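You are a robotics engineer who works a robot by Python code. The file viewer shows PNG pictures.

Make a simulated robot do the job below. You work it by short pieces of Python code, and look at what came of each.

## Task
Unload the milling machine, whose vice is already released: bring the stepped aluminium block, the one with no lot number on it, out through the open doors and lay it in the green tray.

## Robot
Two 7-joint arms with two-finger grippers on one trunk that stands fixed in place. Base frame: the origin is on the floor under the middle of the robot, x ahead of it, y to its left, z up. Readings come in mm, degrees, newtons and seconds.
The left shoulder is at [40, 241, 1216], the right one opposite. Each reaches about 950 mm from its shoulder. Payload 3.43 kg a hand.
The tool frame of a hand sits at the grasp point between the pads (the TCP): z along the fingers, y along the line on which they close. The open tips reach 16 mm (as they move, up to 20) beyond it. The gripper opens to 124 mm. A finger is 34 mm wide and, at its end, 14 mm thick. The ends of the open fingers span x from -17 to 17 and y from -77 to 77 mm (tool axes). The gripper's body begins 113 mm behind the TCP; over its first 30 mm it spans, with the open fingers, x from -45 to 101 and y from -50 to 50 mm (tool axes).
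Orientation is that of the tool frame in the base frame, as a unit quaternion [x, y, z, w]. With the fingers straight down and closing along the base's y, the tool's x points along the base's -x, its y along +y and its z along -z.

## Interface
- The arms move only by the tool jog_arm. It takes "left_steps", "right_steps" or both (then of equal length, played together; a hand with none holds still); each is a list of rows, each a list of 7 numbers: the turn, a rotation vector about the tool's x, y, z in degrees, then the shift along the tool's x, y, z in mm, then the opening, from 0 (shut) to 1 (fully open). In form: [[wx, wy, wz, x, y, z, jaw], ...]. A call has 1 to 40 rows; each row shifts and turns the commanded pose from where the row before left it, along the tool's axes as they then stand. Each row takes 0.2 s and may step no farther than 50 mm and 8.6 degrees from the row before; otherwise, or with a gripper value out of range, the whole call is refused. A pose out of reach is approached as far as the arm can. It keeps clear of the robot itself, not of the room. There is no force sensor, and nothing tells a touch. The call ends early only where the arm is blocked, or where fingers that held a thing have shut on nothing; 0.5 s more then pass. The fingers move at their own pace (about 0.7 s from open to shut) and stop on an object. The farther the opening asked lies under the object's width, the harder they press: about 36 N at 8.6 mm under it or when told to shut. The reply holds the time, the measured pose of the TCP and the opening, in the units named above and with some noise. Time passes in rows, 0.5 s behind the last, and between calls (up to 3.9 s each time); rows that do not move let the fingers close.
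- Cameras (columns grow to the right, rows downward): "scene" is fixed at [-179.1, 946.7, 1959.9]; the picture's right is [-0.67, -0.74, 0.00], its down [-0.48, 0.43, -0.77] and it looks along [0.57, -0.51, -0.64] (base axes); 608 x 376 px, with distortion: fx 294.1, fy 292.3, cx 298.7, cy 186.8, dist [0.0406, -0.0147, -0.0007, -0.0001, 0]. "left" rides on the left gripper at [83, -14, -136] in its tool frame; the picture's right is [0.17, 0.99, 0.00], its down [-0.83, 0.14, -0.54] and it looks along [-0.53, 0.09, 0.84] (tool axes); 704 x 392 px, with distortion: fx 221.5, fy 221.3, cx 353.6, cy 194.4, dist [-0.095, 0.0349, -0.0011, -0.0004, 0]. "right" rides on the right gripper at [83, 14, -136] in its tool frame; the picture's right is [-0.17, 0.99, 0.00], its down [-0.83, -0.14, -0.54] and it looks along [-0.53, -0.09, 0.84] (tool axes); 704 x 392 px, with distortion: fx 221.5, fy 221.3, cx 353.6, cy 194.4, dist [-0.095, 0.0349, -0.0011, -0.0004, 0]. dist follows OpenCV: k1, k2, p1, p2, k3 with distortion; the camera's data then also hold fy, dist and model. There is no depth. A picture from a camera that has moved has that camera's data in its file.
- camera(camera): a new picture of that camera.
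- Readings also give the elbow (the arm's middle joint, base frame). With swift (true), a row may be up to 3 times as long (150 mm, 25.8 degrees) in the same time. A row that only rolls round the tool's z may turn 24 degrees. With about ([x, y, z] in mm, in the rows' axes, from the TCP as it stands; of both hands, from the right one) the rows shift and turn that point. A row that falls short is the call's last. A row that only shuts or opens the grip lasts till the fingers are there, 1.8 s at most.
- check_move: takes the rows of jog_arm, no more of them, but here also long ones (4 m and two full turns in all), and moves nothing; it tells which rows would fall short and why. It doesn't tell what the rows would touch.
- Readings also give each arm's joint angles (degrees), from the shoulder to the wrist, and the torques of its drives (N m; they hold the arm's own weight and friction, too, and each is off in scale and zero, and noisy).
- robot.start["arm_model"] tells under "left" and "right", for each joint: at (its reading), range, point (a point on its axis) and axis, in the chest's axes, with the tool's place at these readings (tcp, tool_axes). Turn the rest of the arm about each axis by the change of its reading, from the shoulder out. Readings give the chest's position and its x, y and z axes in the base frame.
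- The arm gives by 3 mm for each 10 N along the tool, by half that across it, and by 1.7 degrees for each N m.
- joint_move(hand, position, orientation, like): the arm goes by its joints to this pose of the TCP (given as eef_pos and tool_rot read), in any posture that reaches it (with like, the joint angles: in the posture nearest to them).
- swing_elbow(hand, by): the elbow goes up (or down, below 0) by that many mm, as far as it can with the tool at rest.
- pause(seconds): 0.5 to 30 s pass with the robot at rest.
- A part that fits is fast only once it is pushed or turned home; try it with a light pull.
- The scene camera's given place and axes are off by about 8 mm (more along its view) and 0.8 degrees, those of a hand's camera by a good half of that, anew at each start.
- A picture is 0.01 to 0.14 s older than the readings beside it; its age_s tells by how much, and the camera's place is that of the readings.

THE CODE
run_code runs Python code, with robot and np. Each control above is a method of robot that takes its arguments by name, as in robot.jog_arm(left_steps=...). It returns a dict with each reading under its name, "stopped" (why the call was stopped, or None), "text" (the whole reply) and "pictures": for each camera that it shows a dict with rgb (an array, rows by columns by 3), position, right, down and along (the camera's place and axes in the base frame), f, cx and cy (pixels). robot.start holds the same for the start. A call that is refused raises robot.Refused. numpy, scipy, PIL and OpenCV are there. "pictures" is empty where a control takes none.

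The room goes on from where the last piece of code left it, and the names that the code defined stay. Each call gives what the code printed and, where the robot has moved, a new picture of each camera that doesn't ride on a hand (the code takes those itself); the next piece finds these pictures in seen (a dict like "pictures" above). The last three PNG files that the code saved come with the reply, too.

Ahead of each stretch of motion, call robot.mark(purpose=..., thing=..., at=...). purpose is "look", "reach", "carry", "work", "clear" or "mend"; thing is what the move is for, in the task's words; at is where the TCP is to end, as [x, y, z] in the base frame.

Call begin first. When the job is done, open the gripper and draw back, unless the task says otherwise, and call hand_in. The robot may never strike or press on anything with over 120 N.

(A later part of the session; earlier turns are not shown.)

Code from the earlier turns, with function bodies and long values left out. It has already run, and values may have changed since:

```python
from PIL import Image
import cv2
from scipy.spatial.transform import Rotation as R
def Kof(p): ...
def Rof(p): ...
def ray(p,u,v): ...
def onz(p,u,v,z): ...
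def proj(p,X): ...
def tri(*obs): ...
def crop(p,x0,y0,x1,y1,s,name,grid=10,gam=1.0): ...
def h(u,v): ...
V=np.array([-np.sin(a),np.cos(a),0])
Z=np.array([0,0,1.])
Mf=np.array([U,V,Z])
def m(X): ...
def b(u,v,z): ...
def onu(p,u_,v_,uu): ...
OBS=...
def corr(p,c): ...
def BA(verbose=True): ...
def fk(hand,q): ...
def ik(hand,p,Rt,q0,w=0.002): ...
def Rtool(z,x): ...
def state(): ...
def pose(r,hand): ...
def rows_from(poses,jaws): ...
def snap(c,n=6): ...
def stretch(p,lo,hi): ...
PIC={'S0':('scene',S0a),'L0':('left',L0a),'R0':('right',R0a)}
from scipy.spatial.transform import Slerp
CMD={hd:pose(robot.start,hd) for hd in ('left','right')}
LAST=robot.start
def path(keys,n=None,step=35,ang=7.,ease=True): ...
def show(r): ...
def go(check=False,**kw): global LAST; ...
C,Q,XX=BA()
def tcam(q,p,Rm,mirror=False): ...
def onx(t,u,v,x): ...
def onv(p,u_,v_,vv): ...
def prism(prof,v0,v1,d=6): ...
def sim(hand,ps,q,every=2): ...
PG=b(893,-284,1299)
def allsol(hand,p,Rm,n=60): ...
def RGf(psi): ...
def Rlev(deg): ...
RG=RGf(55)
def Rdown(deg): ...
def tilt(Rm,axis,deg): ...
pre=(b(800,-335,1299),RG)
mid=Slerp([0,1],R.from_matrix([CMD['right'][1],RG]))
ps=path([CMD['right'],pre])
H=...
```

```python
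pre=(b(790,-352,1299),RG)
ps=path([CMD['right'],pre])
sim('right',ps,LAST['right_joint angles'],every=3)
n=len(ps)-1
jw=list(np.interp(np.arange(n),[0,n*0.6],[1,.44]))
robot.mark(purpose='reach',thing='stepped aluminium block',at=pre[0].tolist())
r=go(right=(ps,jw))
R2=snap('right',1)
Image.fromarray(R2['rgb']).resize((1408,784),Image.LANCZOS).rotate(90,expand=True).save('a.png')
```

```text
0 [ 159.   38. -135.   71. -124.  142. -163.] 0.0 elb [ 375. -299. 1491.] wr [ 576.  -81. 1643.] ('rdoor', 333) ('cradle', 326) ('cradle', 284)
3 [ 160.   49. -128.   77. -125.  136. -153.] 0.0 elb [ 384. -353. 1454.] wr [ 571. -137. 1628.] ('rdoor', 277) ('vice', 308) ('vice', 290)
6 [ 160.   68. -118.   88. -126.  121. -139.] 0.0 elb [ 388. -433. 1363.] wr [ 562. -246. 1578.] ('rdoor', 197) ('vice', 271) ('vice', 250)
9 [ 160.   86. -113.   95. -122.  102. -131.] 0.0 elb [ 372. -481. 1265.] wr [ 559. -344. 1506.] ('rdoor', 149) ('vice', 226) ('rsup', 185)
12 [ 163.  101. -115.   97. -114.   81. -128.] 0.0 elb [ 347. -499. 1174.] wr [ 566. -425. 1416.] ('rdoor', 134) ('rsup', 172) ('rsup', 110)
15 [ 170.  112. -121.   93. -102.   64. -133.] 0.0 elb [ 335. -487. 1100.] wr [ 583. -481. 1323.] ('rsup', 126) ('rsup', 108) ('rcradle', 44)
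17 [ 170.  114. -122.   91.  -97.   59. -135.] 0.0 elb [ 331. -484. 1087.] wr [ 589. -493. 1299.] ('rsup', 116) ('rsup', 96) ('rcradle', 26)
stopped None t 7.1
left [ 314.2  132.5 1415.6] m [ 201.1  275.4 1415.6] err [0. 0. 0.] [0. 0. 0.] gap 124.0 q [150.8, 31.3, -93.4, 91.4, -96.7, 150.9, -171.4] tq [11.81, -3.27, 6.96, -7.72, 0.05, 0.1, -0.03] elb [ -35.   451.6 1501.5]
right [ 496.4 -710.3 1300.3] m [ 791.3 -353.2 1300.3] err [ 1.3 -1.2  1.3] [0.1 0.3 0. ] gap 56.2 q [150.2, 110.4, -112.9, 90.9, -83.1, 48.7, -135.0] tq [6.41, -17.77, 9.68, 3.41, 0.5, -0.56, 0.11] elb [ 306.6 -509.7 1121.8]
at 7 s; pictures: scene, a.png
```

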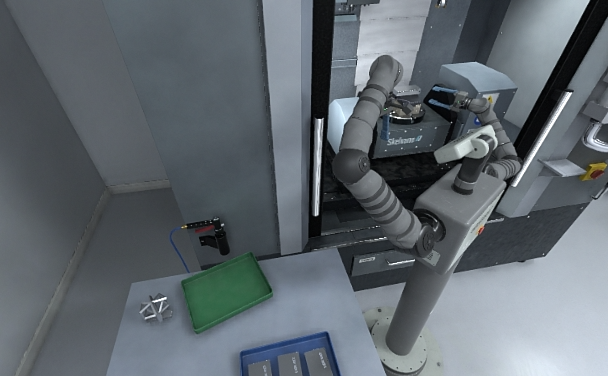

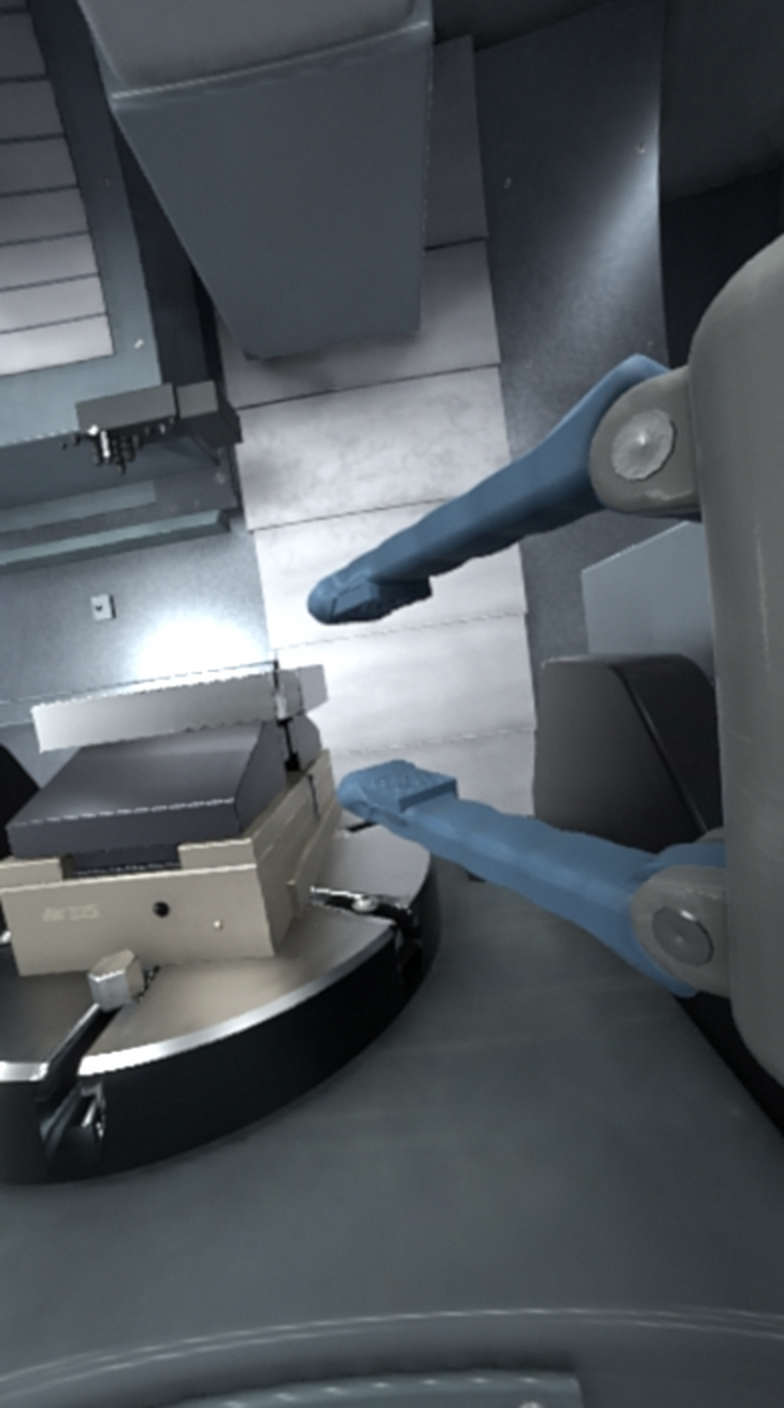

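```python
def virt(q,target,f,W,Hh,name,gam=1.,marks=[],up=Z):
    al=target-q['position'];al/=np.linalg.norm(al);rt=np.cross(al,up);rt/=np.linalg.norm(rt);dn=np.cross(al,rt)
    v=dict(position=q['position'],right=rt,down=dn,along=al,f=f,fy=f,cx=W/2,cy=Hh/2,dist=np.zeros(5))
    xs,ys=np.meshgrid(np.arange(W),np.arange(Hh))
    X=q['position']+100*(al+((xs-W/2)/f)[...,None]*rt+((ys-Hh/2)/f)[...,None]*dn)
    uv=proj(q,X.reshape(-1,3)).reshape(Hh,W,2).astype(np.float32)
    a=cv2.remap((255*(q['rgb']/255.)**gam).astype(np.uint8),uv[...,0],uv[...,1],cv2.INTER_CUBIC)
    for A_,B_,col in marks:
        p=proj(v,np.array([A_,B_]));cv2.line(a,tuple(int(round(x)) for x in p[0]),tuple(int(round(x)) for x in p[1]),col,1,cv2.LINE_AA)
    v['rgb']=a;Image.fromarray(a).save(name);return v
q2=corr(R2,C['right']);print(m(q2['position']))
V2=virt(q2,b(880,-295,1275),2600,1100,1100,'a.png',gam=.7)
V2w=virt(q2,b(860,-240,1260),1200,1200,900,'b.png',gam=.7)
V1=virt(Q['R1'],b(880,-230,1270),2000,1200,900,'c.png',gam=.6)
```

```text
[ 633.9 -363.2 1312.6]
at 7 s; pictures: a.png, b.png, c.png
```

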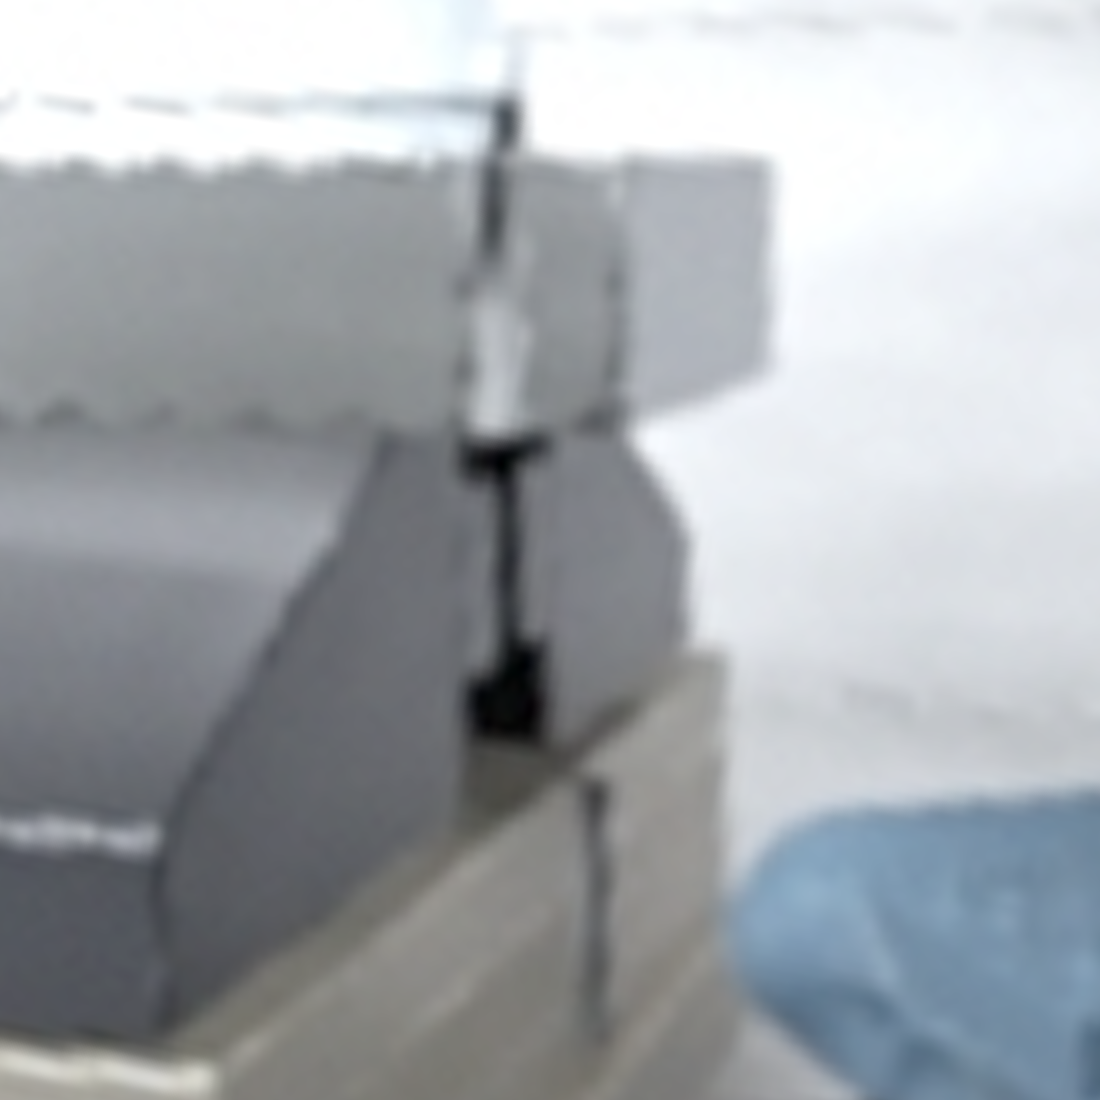

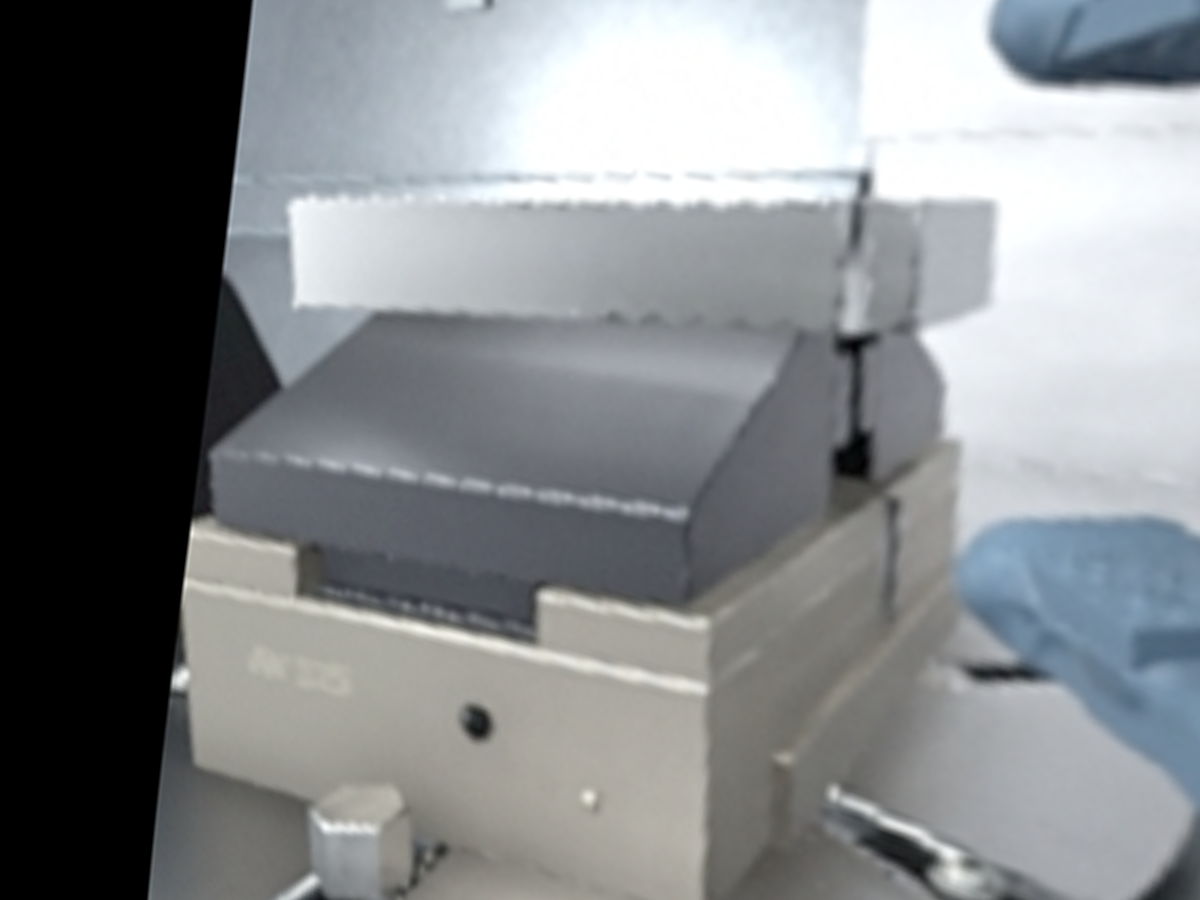

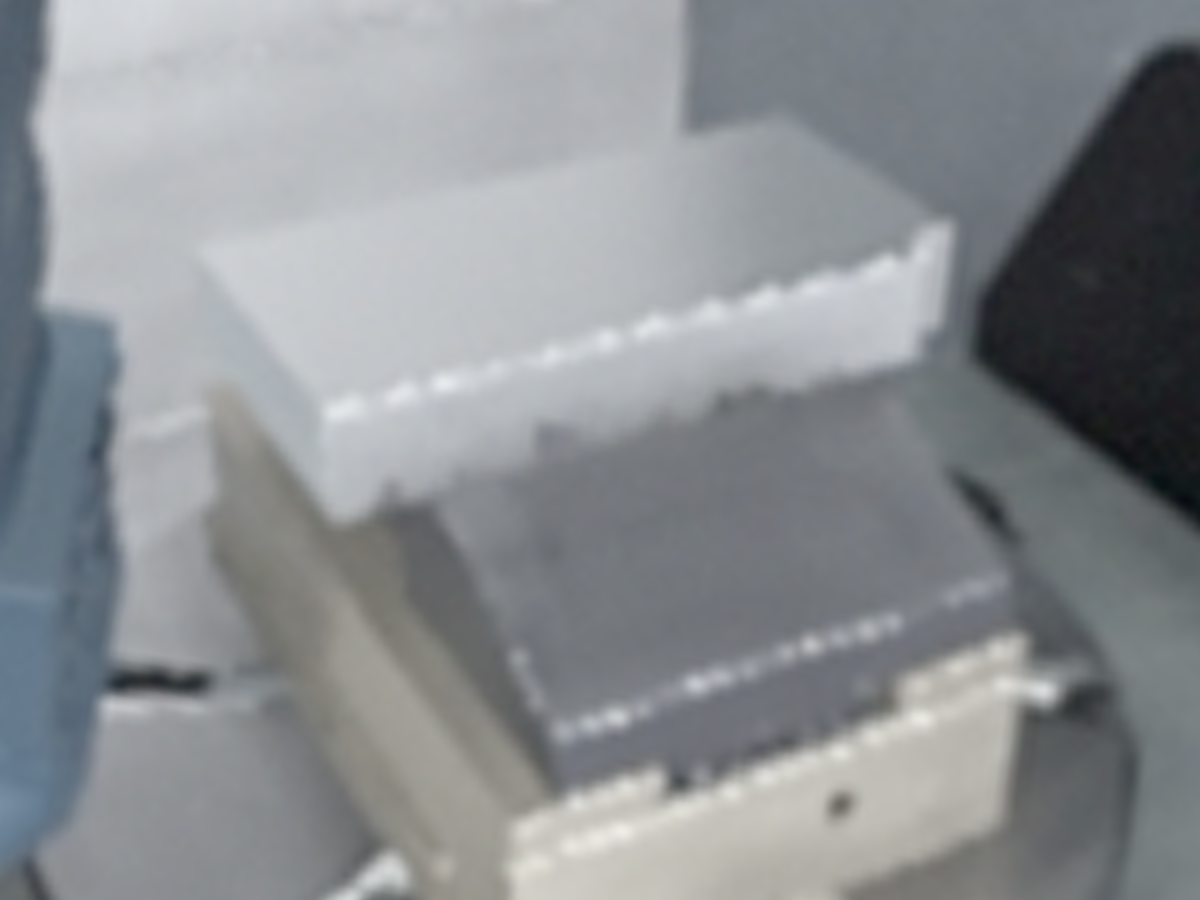

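```python
def v2raw(v,q,x,y):
    o,d=ray(v,x,y);return tuple(proj(q,o+200*d)[0])
PIC['R2']=('right',R2)
q1=Q['R1']
for n,uv in {'hole':(476,721),'v1':(709,622),'j1':(690,514),'j2':(210,455),'blkFL':(288,203),'blkFLb':(294,306),'v4':(194,764)}.items(): OBS[n]['R2']=v2raw(V2w,q2,*uv)
OBS['blkFR']['R2']=v2raw(V2,q2,622,160)
OBS['blkFRb']={'R2':v2raw(V2,q2,622,420),'R1':v2raw(V1,q1,943,325)}
OBS['blkBR']={'R2':v2raw(V2,q2,775,158),'R1':v2raw(V1,q1,780,112)}
OBS['blkN']={'R2':v2raw(V2,q2,462,163),'R1':v2raw(V1,q1,932,247)}
OBS['blkNb']={'R2':v2raw(V2,q2,466,440),'R1':v2raw(V1,q1,922,356)}
OBS['jtop']={'R2':v2raw(V2,q2,385,432),'R1':v2raw(V1,q1,888,378)}
C,Q,XX=BA(False)
print(C)
for n in XX:
    if 'R2' in OBS[n] or n.startswith('blk'): print(n,m(XX[n]),{k:round(float(np.linalg.norm(proj(Q[k],XX[n])[0]-uv)),1) for k,uv in OBS[n].items()})
vj=m(XX['j1'])[1]
print('jaw side',[onv(Q['R2'],*v2raw(V2,q2,x,y),vj) for x,y in [(160,1040),(385,432),(463,450),(465,820),(548,750),(548,450),(625,435),(690,540),(690,650)]])
vv=m(XX['v1'])[1]
print('vice side',[onv(Q['R2'],*v2raw(V2,q2,x,y),vv) for x,y in [(220,1080),(597,780),(728,655)]])
Image.fromarray(np.rot90(R2['rgb'][110:180,290:385])).resize((70*12,95*12),Image.NEAREST).save('a.png')
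```

```text
{'scene': array([ 0.47862768,  0.09884417,  0.38938294,  2.44639062, -1.12714738,
       -7.37259201]), 'left': array([ 0.03024708, -0.08805499, -0.58196854,  0.46023747,  0.95327754,
       -0.86632048]), 'right': array([ 0.16750259, -0.09707123, -0.09425282, -0.35869364,  2.11532792,
       -0.27481536])}
blkFL [ 857.3 -156.2 1314.7] {'S0': 0.1, 'R0': 0.5, 'R1': 0.1, 'R2': 0.3}
blkFLb [ 857.2 -156.5 1289.5] {'S0': 0.5, 'R0': 0.2, 'R1': 0.1, 'R2': 0.1}
hole [ 804.4 -245.1 1220.2] {'R0': 0.1, 'R1': 0.1, 'R2': 0.1}
blkFR [ 865.1 -307.2 1315.2] {'R0': 0.4, 'R1': 0.2, 'R2': 0.2}
blkBL [ 923.6 -154.1 1319.3] {'R0': 0.2, 'R1': 0.2}
blkBR [ 936.4 -307.8 1315.3] {'R2': 0.1, 'R1': 0.2}
v1 [ 805.  -291.3 1247.5] {'R0': 0.0, 'R1': 0.4, 'R2': 0.1}
v4 [ 805.3 -169.1 1193.3] {'R0': 0.4, 'R1': 0.3, 'R2': 0.0}
j1 [ 807.6 -286.3 1264.2] {'R0': 0.3, 'R1': 0.1, 'R2': 0.2}
j2 [ 806.6 -178.7 1263.6] {'R0': 0.5, 'R1': 0.6, 'R2': 0.1}
blkFRb [ 864.2 -307.4 1291.1] {'R2': 0.1, 'R1': 0.3}
blkN [ 856.1 -294.9 1315. ] {'R2': 0.4, 'R1': 1.0}
blkNb [ 855.4 -295.2 1290. ] {'R2': 0.1, 'R1': 0.1}
jtop [ 855.6 -287.1 1290. ] {'R2': 0.5, 'R1': 1.5}
jaw side [array([ 806.1, -286.3, 1249.2]), array([ 858.8, -286.3, 1290.1]), array([ 882.8, -286.3, 1285.9]), array([ 883.1, -286.3, 1247.4]), array([ 915.2, -286.3, 1247.8]), array([ 915. , -286.3, 1282.6]), array([ 951.5, -286.3, 1280.8]), array([ 990.6, -286.3, 1262. ]), array([ 991.3, -286.3, 1245.9])]
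vice side [array([ 805.7, -291.3, 1246.7]), array([ 918.6, -291.3, 1243.8]), array([ 994. , -291.3, 1245. ])]
at 7 s; pictures: a.png
```

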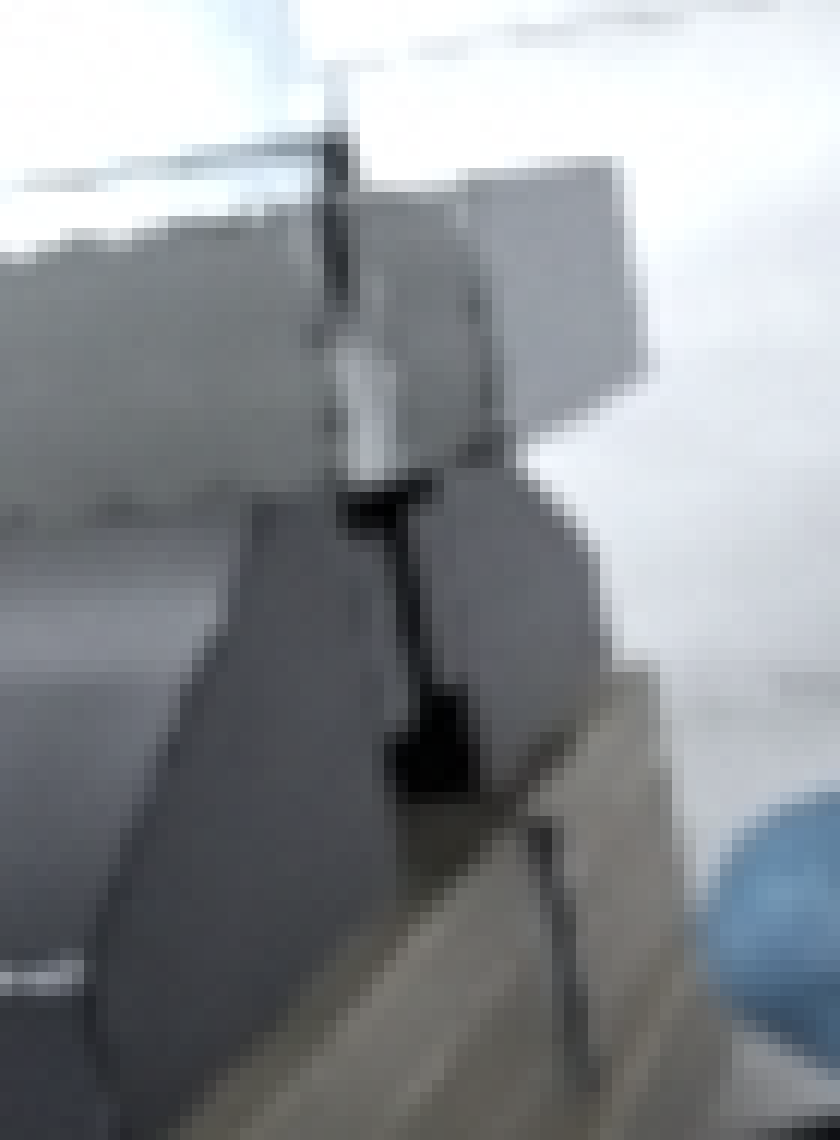

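```python
for psi_ in (90,84):
  RG=RGf(psi_)
  PG=b(882,-306,1303)
  pre=(b(790,-316,1303),RGf(psi_-4))
  ps=path([CMD['right'],pre])+path([pre,(PG,RG)])[1:]
  sim('right',ps,LAST['right_joint angles'],every=3)
  for be,z,u_,v_ in [(70,1300,380,160),(85,1300,380,160),(85,1350,380,160),(95,1350,380,160)]:
    H=(b(u_,v_,z),Rlev(be))
    keys=ps+[(PG+50*Z,RG),(b(720,-200,1353),RGf(55)),H]
    print(be,z,robot.check_move(right_steps=rows_from(keys,[.4]*40))['text'])
crop(R2,200,140,540,370,4,'a.png',gam=.6,grid=20)
```

```text
0 [ 150.  111. -113.   91.  -83.   49. -135.] 0.0 elb [ 306. -509. 1122.] wr [ 589. -493. 1299.] ('rsup', 116) ('rsup', 96) ('rcradle', 26)
3 [ 149.  112. -115.  106. -124.   42.  -92.] 0.0 elb [ 299. -510. 1113.] wr [ 559. -416. 1301.] ('rdoor', 139) ('rcradle', 129) ('rcradle', 59)
6 [ 156.  109. -125.  116. -164.   58.  -63.] 3.0 elb [ 321. -502. 1120.] wr [ 546. -337. 1305.] ('rdoor', 139) ('vice', 138) ('trunn', 98)
9 [ 170.   99. -146.  102. -164.   50.  -54.] 13.3 elb [ 363. -489. 1175.] wr [ 619. -326. 1313.] ('rdoor', 141) ('vice', 71) ('vice', 47)
10 [ 166.   93. -147.   98. -164.   47.  -46.] 15.5 elb [ 369. -488. 1209.] wr [ 638. -322. 1317.] ('rdoor', 143) ('vice', 57) ('vice', 28)
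70 1300 every row is in reach
85 1300 every row is in reach
85 1350 every row is in reach
95 1350 every row is in reach
0 [ 150.  111. -113.   91.  -83.   49. -135.] 0.0 elb [ 306. -509. 1122.] wr [ 589. -493. 1299.] ('rsup', 116) ('rsup', 96) ('rcradle', 26)
3 [ 149.  112. -115.  107. -125.   42.  -91.] 0.0 elb [ 300. -510. 1114.] wr [ 559. -412. 1302.] ('rdoor', 139) ('rcradle', 132) ('rcradle', 61)
6 [ 155.  108. -125.  111. -155.   49.  -66.] 0.0 elb [ 324. -502. 1129.] wr [ 567. -353. 1303.] ('rdoor', 137) ('vice', 121) ('rcradle', 85)
9 [ 156.   94. -138.   97. -163.   40.  -44.] 0.0 elb [ 363. -491. 1200.] wr [ 638. -332. 1303.] ('rdoor', 139) ('vice', 60) ('vice', 31)
70 1300 every row is in reach
85 1300 every row is in reach
85 1350 every row is in reach
95 1350 every row is in reach
at 7 s; pictures: scene, a.png
```

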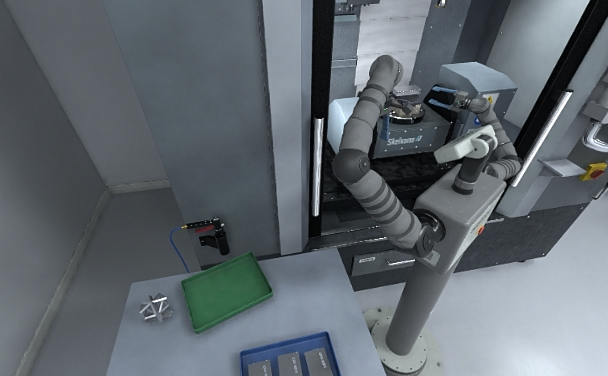

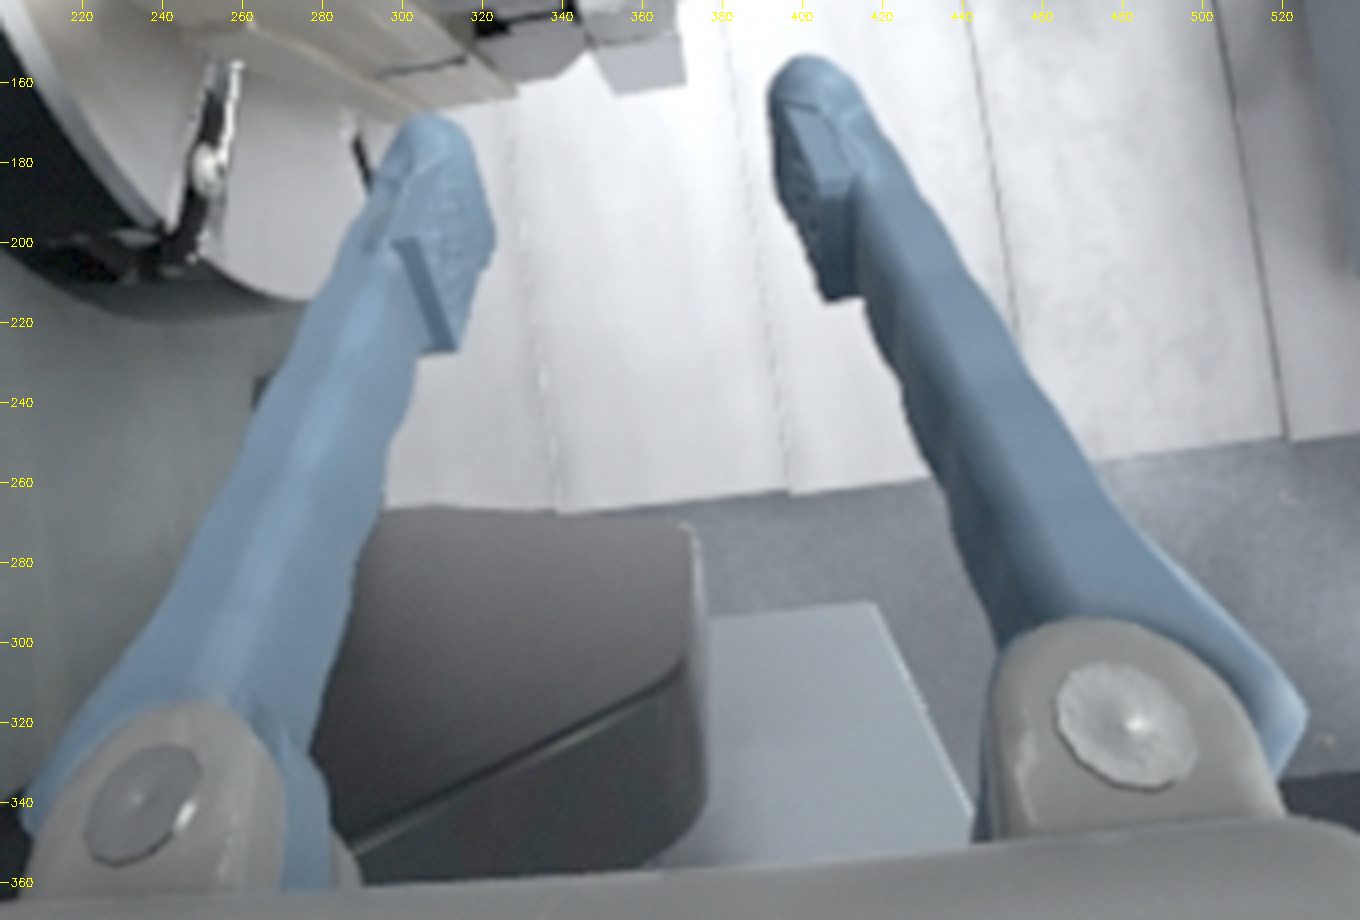

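```python
pr0,Rr0=pose(robot.start,'right')
def boxmarks(p,Rm,xs,ys,zs,col=(255,0,0)):
    c=[(x,y,z) for x in xs for y in ys for z in zs];out=[]
    for i in range(8):
        for j in range(i):
            if sum(a_!=b_ for a_,b_ in zip(c[i],c[j]))==1: out.append((p+Rm@c[i],p+Rm@c[j],col))
    return out
virt(Q['L0'],pr0+Rr0@[0,70,-5],2200,800,800,'a.png',gam=.6,marks=boxmarks(pr0,Rr0,(-17,17),(63,77),(-16,16)))
pr2,Rr2=pose(LAST,'right')
virt(Q['R2'],pr2+Rr2@[0,0,0],1400,1000,1000,'b.png',gam=.6,marks=boxmarks(pr2,Rr2,(-17,17),(28,42),(-16,20))+boxmarks(pr2,Rr2,(-17,17),(-28,-42),(-16,20)))
t2=tcam(Q['R2'],pr2,Rr2);t2m=tcam(Q['R2'],pr2,Rr2,True);print(t2['position'])
for n,A_,B_ in [('heel near',(302.5,198.5),(404.5,185)),('heel far',(313,227),(406,215)),('pad tip near',(310,176),(394.5,166)),('pivot',(234,339),(483,320.5))]:
    print(n,tri((t2m,*A_),(t2,*B_)))
```

```text
[  81.72270958   12.88213536 -136.70030434]
heel near (array([ 10. ,  32.2, -20.1]), [0.2, 0.2])
heel far (array([-15.8,  32.7, -17.7]), [0.1, 0.1])
pad tip near (array([14.8, 29.3, -0.6]), [0.8, 0.8])
pivot (array([   8.5,   41.1, -103.1]), [0.1, 0.1])
at 7 s; pictures: a.png, b.png
```

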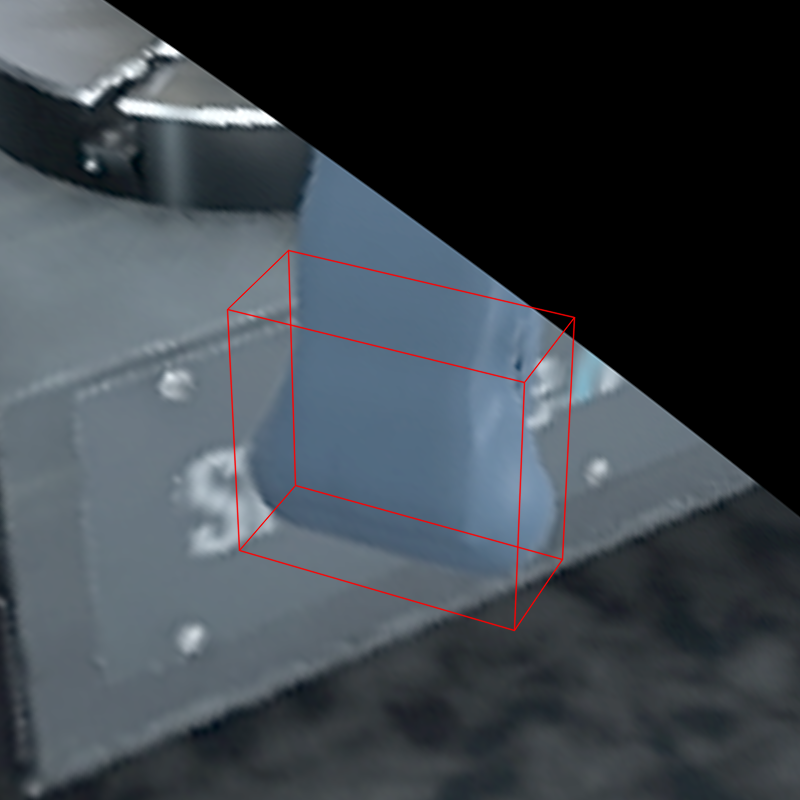

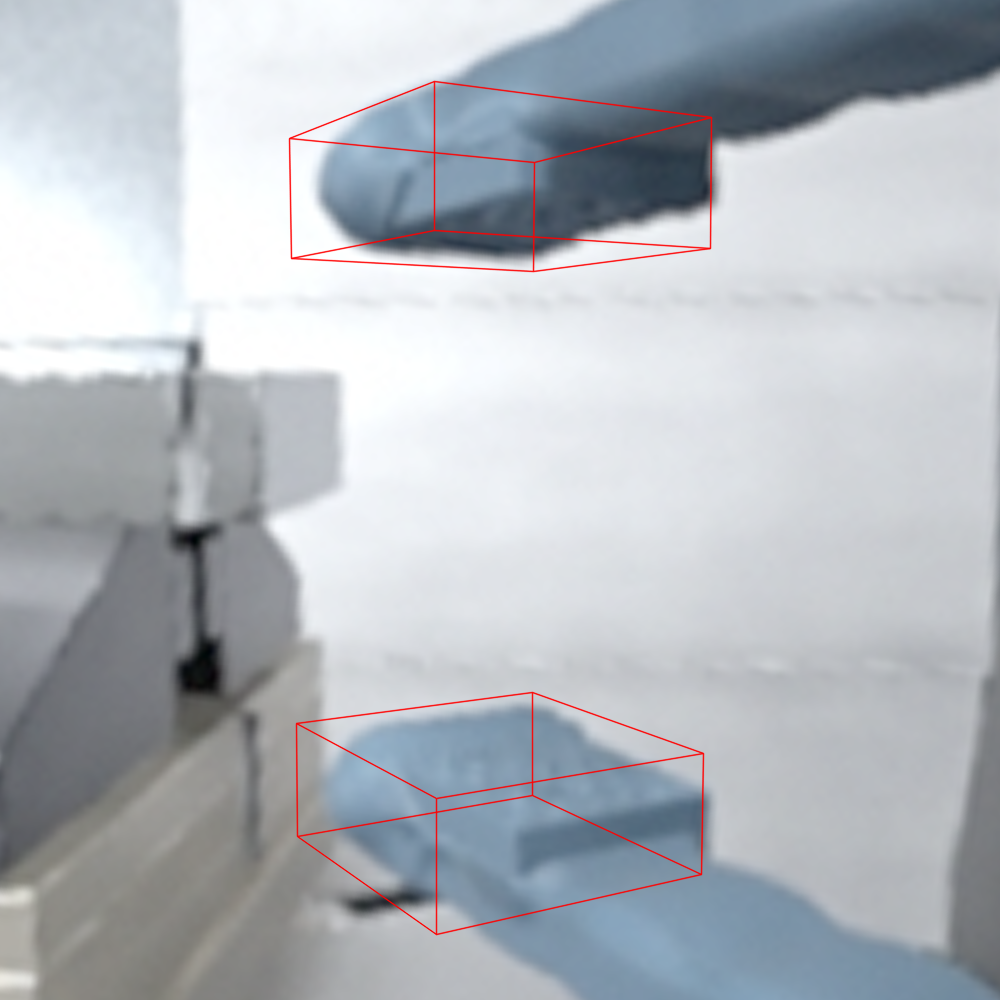

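```python
RG=RGf(90)
pre=(b(812,-314,1303),RG)
ps=path([CMD['right'],(b(792,-324,1302),RGf(80)),pre],ang=5.5)
print([m(p).round() for p,_ in ps])
robot.mark(purpose='reach',thing='stepped aluminium block',at=pre[0].tolist())
r=go(right=(ps,.38))
R3=snap('right',1)
q3=corr(R3,C['right']);pr3,Rr3=pose(LAST,'right')
O=np.zeros(3)
mk=boxmarks(O,Mf.T,(857,936),(-307.4,-156.3),(1290,1315.2))+[(b(807,-286.3,1264),b(807,-286.3,1248),(0,255,0)),(b(807,-286.3,1264),b(807,-178.7,1264),(0,255,0))]
V3=virt(q3,b(860,-250,1280),800,1300,1000,'a.png',gam=.7)
virt(q3,b(860,-250,1280),800,1300,1000,'b.png',gam=.7,marks=mk);
```

```text
[array([ 790., -352., 1299.]), array([ 788., -349., 1299.]), array([ 786., -342., 1300.]), array([ 785., -335., 1301.]), array([ 787., -330., 1301.]), array([ 790., -326., 1302.]), array([ 796., -322., 1302.]), array([ 806., -316., 1303.]), array([ 812., -314., 1303.])]
stopped None t 11.0
left [ 314.3  132.3 1415.5] m [ 201.3  275.3 1415.5] err [ 0.2 -0.1 -0.1] [0. 0. 0.] gap 124.0 q [150.9, 31.3, -93.5, 91.4, -96.7, 150.9, -171.4] tq [11.4, -1.91, 7.22, -7.69, 0.2, 0.03, 0.04] elb [ -35.   451.6 1501.5]
right [ 534.1 -688.5 1302.5] m [ 812.4 -315.1 1302.5] err [ 0.4 -1.1 -0.5] [-0.2  0.1  0.1] gap 46.8 q [14.3, 127.7, -32.1, 113.5, 9.0, -45.9, -127.3] tq [7.65, 18.16, 9.24, -4.66, -0.45, -0.72, 0.08] elb [ 290.5 -458.4 1425.3]
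at 11 s; pictures: scene, a.png, b.png
```

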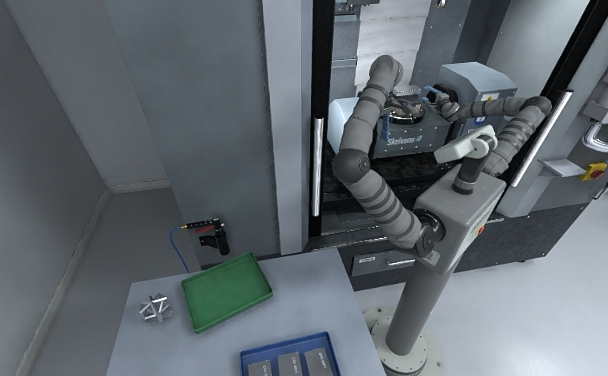

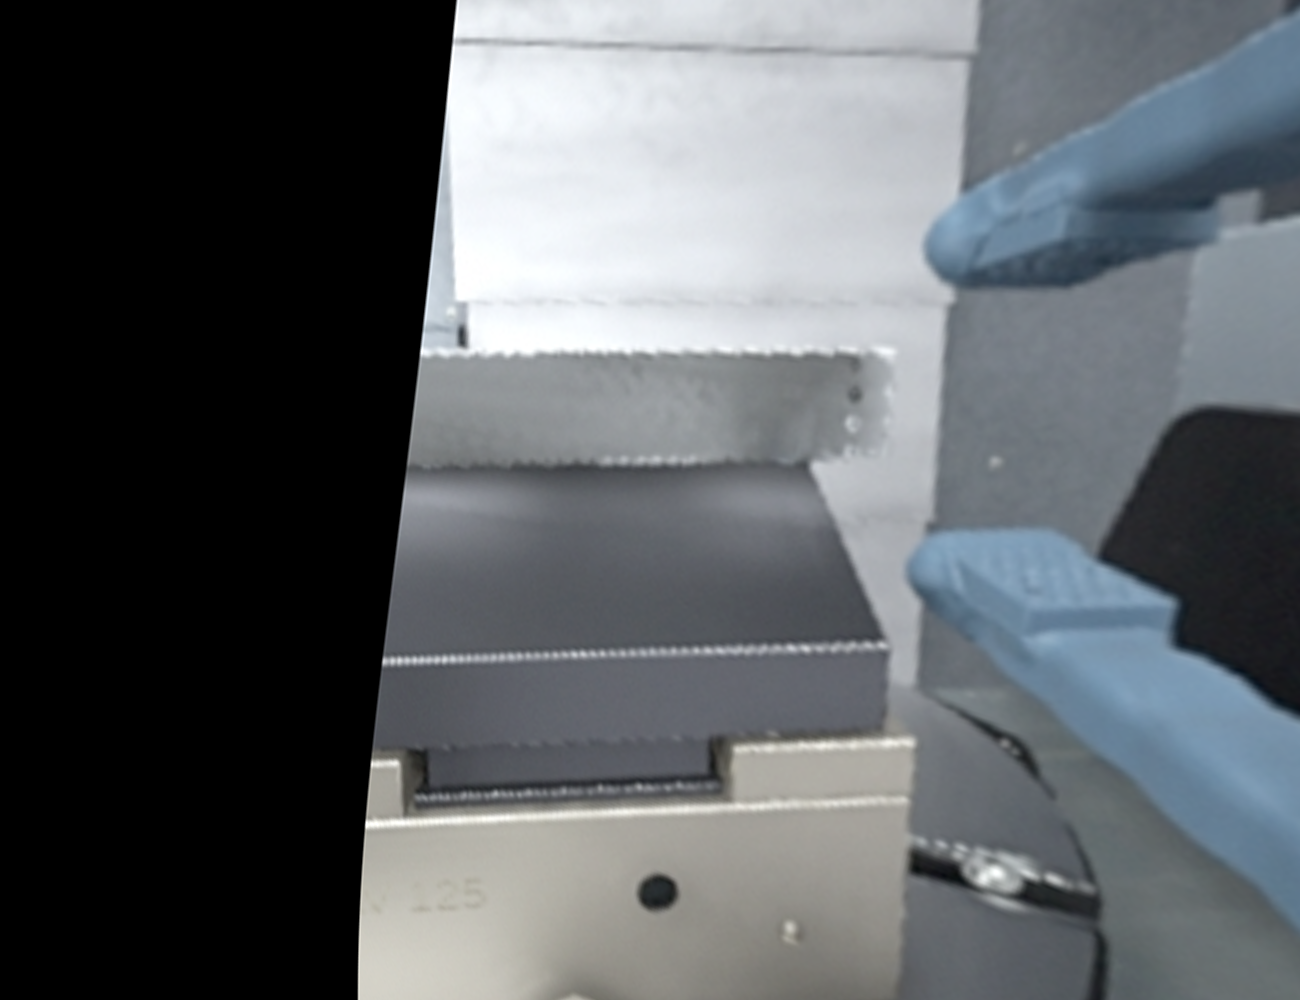

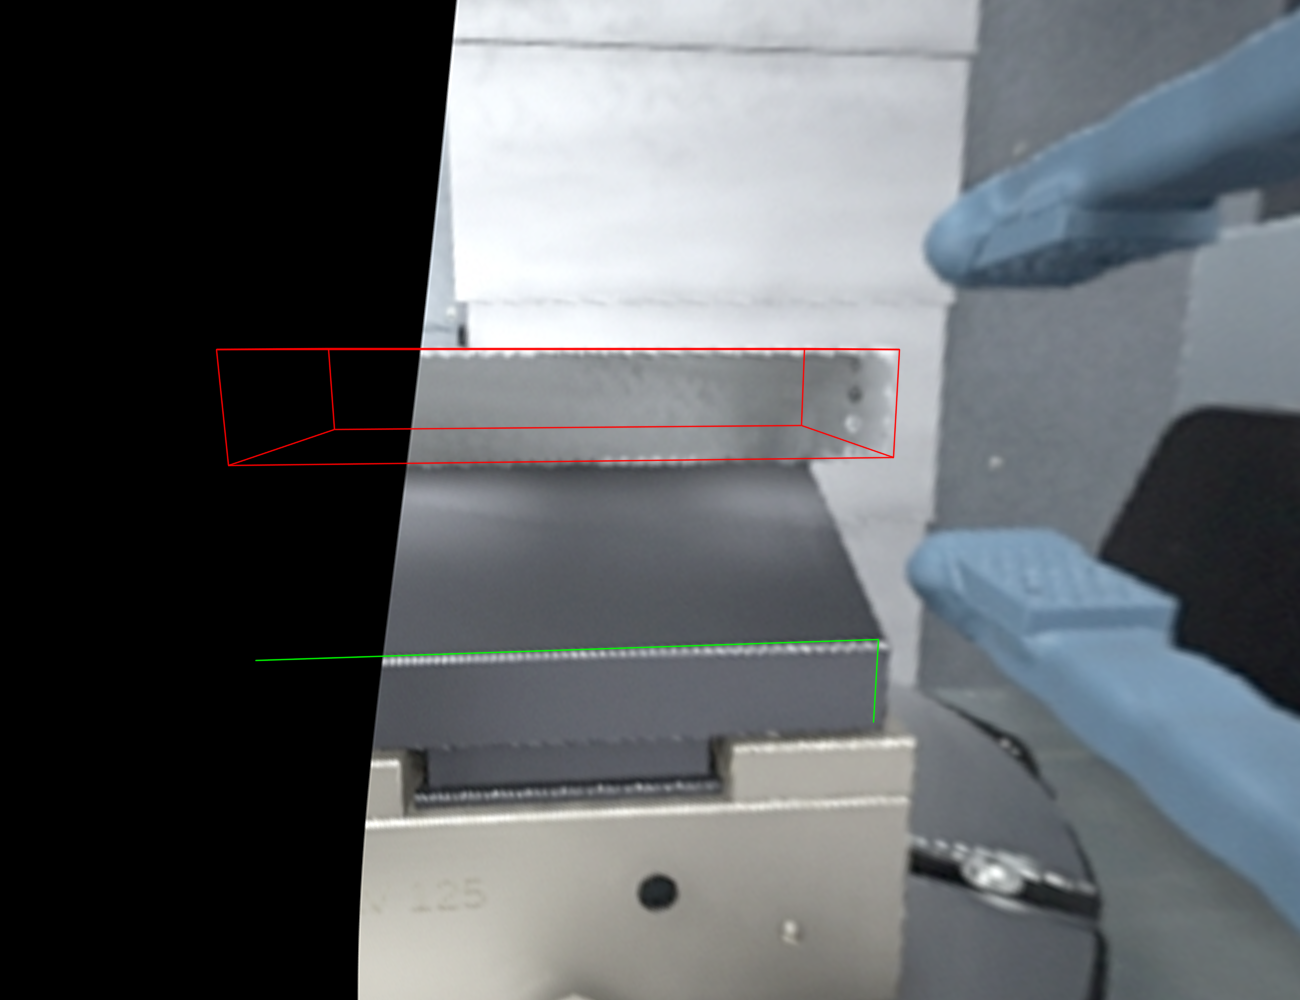

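```python
PIC['R3']=('right',R3)
for n,uv in {'hole':(657,891),'v1':(915,739),'j1':(888,645),'blkFR':(897,349),'blkFRb':(889,454),'jtop':(809,463)}.items(): OBS[n]['R3']=v2raw(V3,q3,*uv)
OBS['nip2']={'R3':v2raw(V3,q3,792,931),'R2':v2raw(V2w,q2,589,799)}
OBS['ch']={'R3':v2raw(V3,q3,733,743),'R2':v2raw(V2w,q2,539,593)}
OBS['v5']={'R3':v2raw(V3,q3,910,800),'R2':v2raw(V2w,q2,708,688)}
OBS['jb']={'R3':v2raw(V3,q3,884,730),'R2':v2raw(V2w,q2,686,603)}
C,Q,XX=BA(False)
print(C)
for n in XX:
    if 'R2' in OBS[n] or n.startswith('blk'): print(n,m(XX[n]),{k:round(float(np.linalg.norm(proj(Q[k],XX[n])[0]-uv)),1) for k,uv in OBS[n].items()})
PG=b(884,-307,1303)
for be,z,u_,v_ in [(70,1300,380,160),(85,1300,380,160),(95,1300,380,160),(90,1200,380,160),(110,1250,360,160)]:
    H=(b(u_,v_,z),Rlev(be))
    keys=[CMD['right'],(PG,RG),(PG-33*V,RG),(PG,RG),(PG+50*Z,RG),(b(720,-200,1353),RGf(55)),H]
    print(be,z,robot.check_move(right_steps=rows_from(keys,[.4]*40))['text'])
```

```text
{'scene': array([ 0.42264346,  0.1016767 ,  0.32024691,  3.557267  , -0.96005378,
       -6.82117806]), 'left': array([ 0.09827433, -0.04206046, -0.60945522,  0.44199002, -0.01333718,
       -1.03811567]), 'right': array([ 0.20074354, -0.06259907, -0.16190678, -1.05889487,  0.51543052,
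       -0.27074066])}
blkFL [ 855.2 -155.8 1313.9] {'S0': 0.1, 'R0': 0.6, 'R1': 0.1, 'R2': 0.3}
blkFLb [ 855.  -156.1 1288.8] {'S0': 0.5, 'R0': 0.3, 'R1': 0.1, 'R2': 0.0}
hole [ 802.3 -244.5 1220.2] {'R0': 0.2, 'R1': 0.3, 'R2': 0.1, 'R3': 0.1}
blkFR [ 861.7 -306.3 1314.8] {'R0': 0.5, 'R1': 0.4, 'R2': 0.7, 'R3': 0.5}
blkBL [ 920.  -153.3 1319. ] {'R0': 0.2, 'R1': 0.2}
blkBR [ 933.6 -306.4 1314.6] {'R2': 0.1, 'R1': 0.1}
v1 [ 802.6 -290.3 1247.3] {'R0': 0.0, 'R1': 0.4, 'R2': 0.1, 'R3': 0.1}
v4 [ 803.5 -168.7 1193.1] {'R0': 0.6, 'R1': 0.2, 'R2': 0.1}
j1 [ 805.2 -285.4 1264. ] {'R0': 0.3, 'R1': 0.2, 'R2': 0.1, 'R3': 0.1}
j2 [ 804.6 -178.3 1263. ] {'R0': 0.5, 'R1': 0.5, 'R2': 0.0}
blkFRb [ 861.6 -306.1 1290.4] {'R2': 0.3, 'R1': 0.1, 'R3': 0.2}
blkN [ 853.7 -293.7 1314.2] {'R2': 0.4, 'R1': 1.1}
blkNb [ 853.1 -294.  1289.4] {'R2': 0.1, 'R1': 0.2}
jtop [ 855.1 -285.1 1289.2] {'R2': 0.7, 'R1': 1.7, 'R3': 0.5}
nip2 [ 801.  -269.  1211.5] {'R3': 0.0, 'R2': 0.0}
ch [ 803.3 -257.8 1247.3] {'R3': 0.4, 'R2': 0.7}
v5 [ 802.7 -290.2 1235.6] {'R3': 0.3, 'R2': 0.4}
jb [ 804.3 -285.3 1248.7] {'R3': 0.4, 'R2': 0.6}
70 1300 every row is in reach
85 1300 every row is in reach
95 1300 every row is in reach
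90 1200 right hand would fall short: row 6 (row 6: joint 7 at its end (1 is at the shoulder); short by 147.0 mm and 24.0 degrees; another posture of the arm reaches the last pose)
110 1250 right hand would fall short: row 6 (row 6: joint 7 at its end (1 is at the shoulder); short by 197.0 mm and 40.0 degrees; another posture of the arm reaches the last pose)
at 11 s; pictures: scene
```

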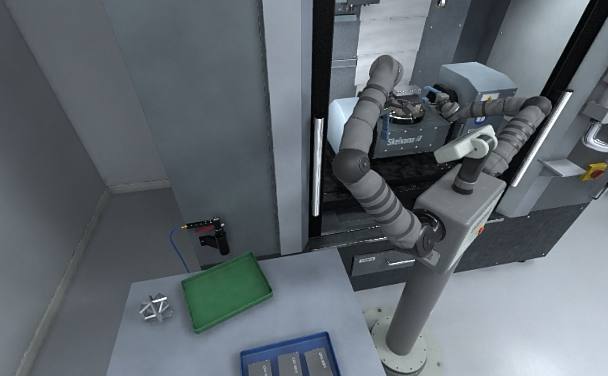

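```python
PG=b(882,-304.5,1302.5)
robot.mark(purpose='reach',thing='stepped aluminium block',at=PG.tolist())
ps=path([CMD['right'],(PG,RG)],n=6)
r=go(right=(ps,.38))
def rview(name,marks=[],f=900):
    Rn=snap('right',1);qn=corr(Rn,C['right']);p,Rm=pose(LAST,'right')
    return qn,virt(qn,p+Rm@[30,0,0],f,1200,800,name,gam=.8,marks=marks)
q4,V4=rview('a.png')
```

```text
stopped None t 12.6
left [ 314.2  132.2 1415.6] m [ 201.2  275.1 1415.6] err [ 0.2 -0.3  0. ] [0. 0. 0.] gap 124.0 q [150.9, 31.3, -93.4, 91.4, -96.7, 150.9, -171.4] tq [11.35, -2.36, 6.92, -7.52, 0.1, 0.14, -0.06] elb [ -35.   451.6 1501.5]
right [ 597.6 -716.3 1301.5] m [ 881.2 -306.2 1301.5] err [-0.8 -1.7 -1. ] [-0.2  0.1  0.1] gap 46.8 q [-1.0, 123.4, -18.4, 99.5, 9.3, -41.1, -130.4] tq [10.98, 19.08, 9.6, -5.09, -0.41, -0.46, 0.08] elb [ 347.8 -434.3 1407.5]
at 13 s; pictures: scene, a.png
```

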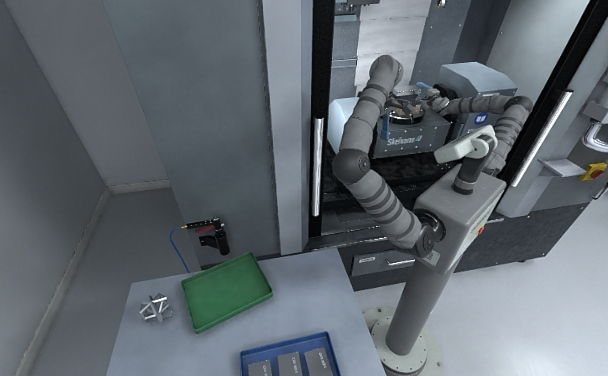

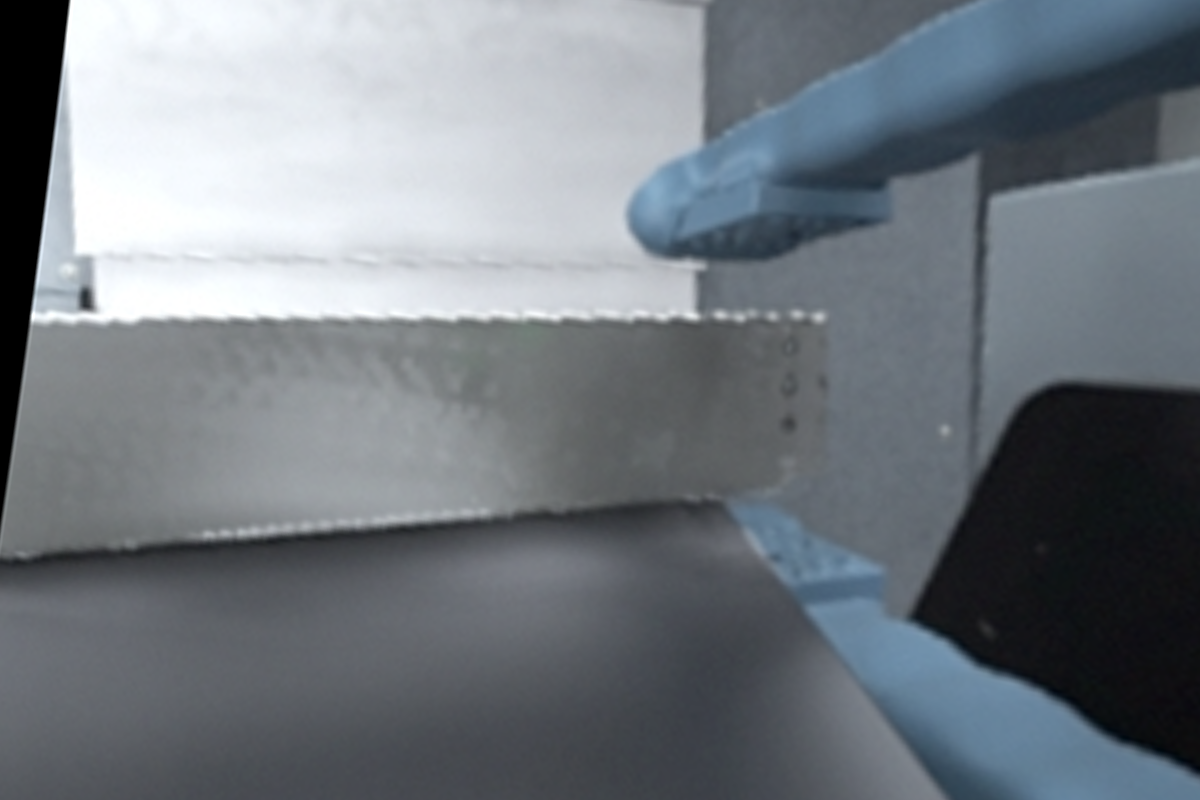

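```python
PG=b(882,-303,1303.3)
robot.mark(purpose='reach',thing='stepped aluminium block',at=PG.tolist())
ps=path([CMD['right'],(PG,RG)],n=2,ease=False)+[(PG,RG)]*2
r=go(right=(ps,[.29,.22,.15,.08]))
q5,V5=rview('a.png')
```

```text
stopped None t 15.4
left [ 314.4  132.3 1415.6] m [ 201.4  275.3 1415.6] err [ 0.3 -0.1  0. ] [0. 0. 0.] gap 124.0 q [150.8, 31.3, -93.4, 91.4, -96.7, 150.9, -171.4] tq [11.53, -3.05, 6.61, -7.31, 0.09, 0.13, -0.02] elb [ -35.   451.6 1501.5]
right [ 599.5 -715.  1302.4] m [ 882.1 -304.1 1302.4] err [ 0.1 -1.1 -0.9] [-0.2  0.1  0.2] gap 25.0 q [-1.4, 123.5, -18.0, 99.3, 9.4, -40.8, -130.5] tq [13.47, 21.74, 10.92, -6.62, -0.88, -1.07, 0.12] elb [ 348.1 -436.9 1411.4]
at 15 s; pictures: scene, a.png
```

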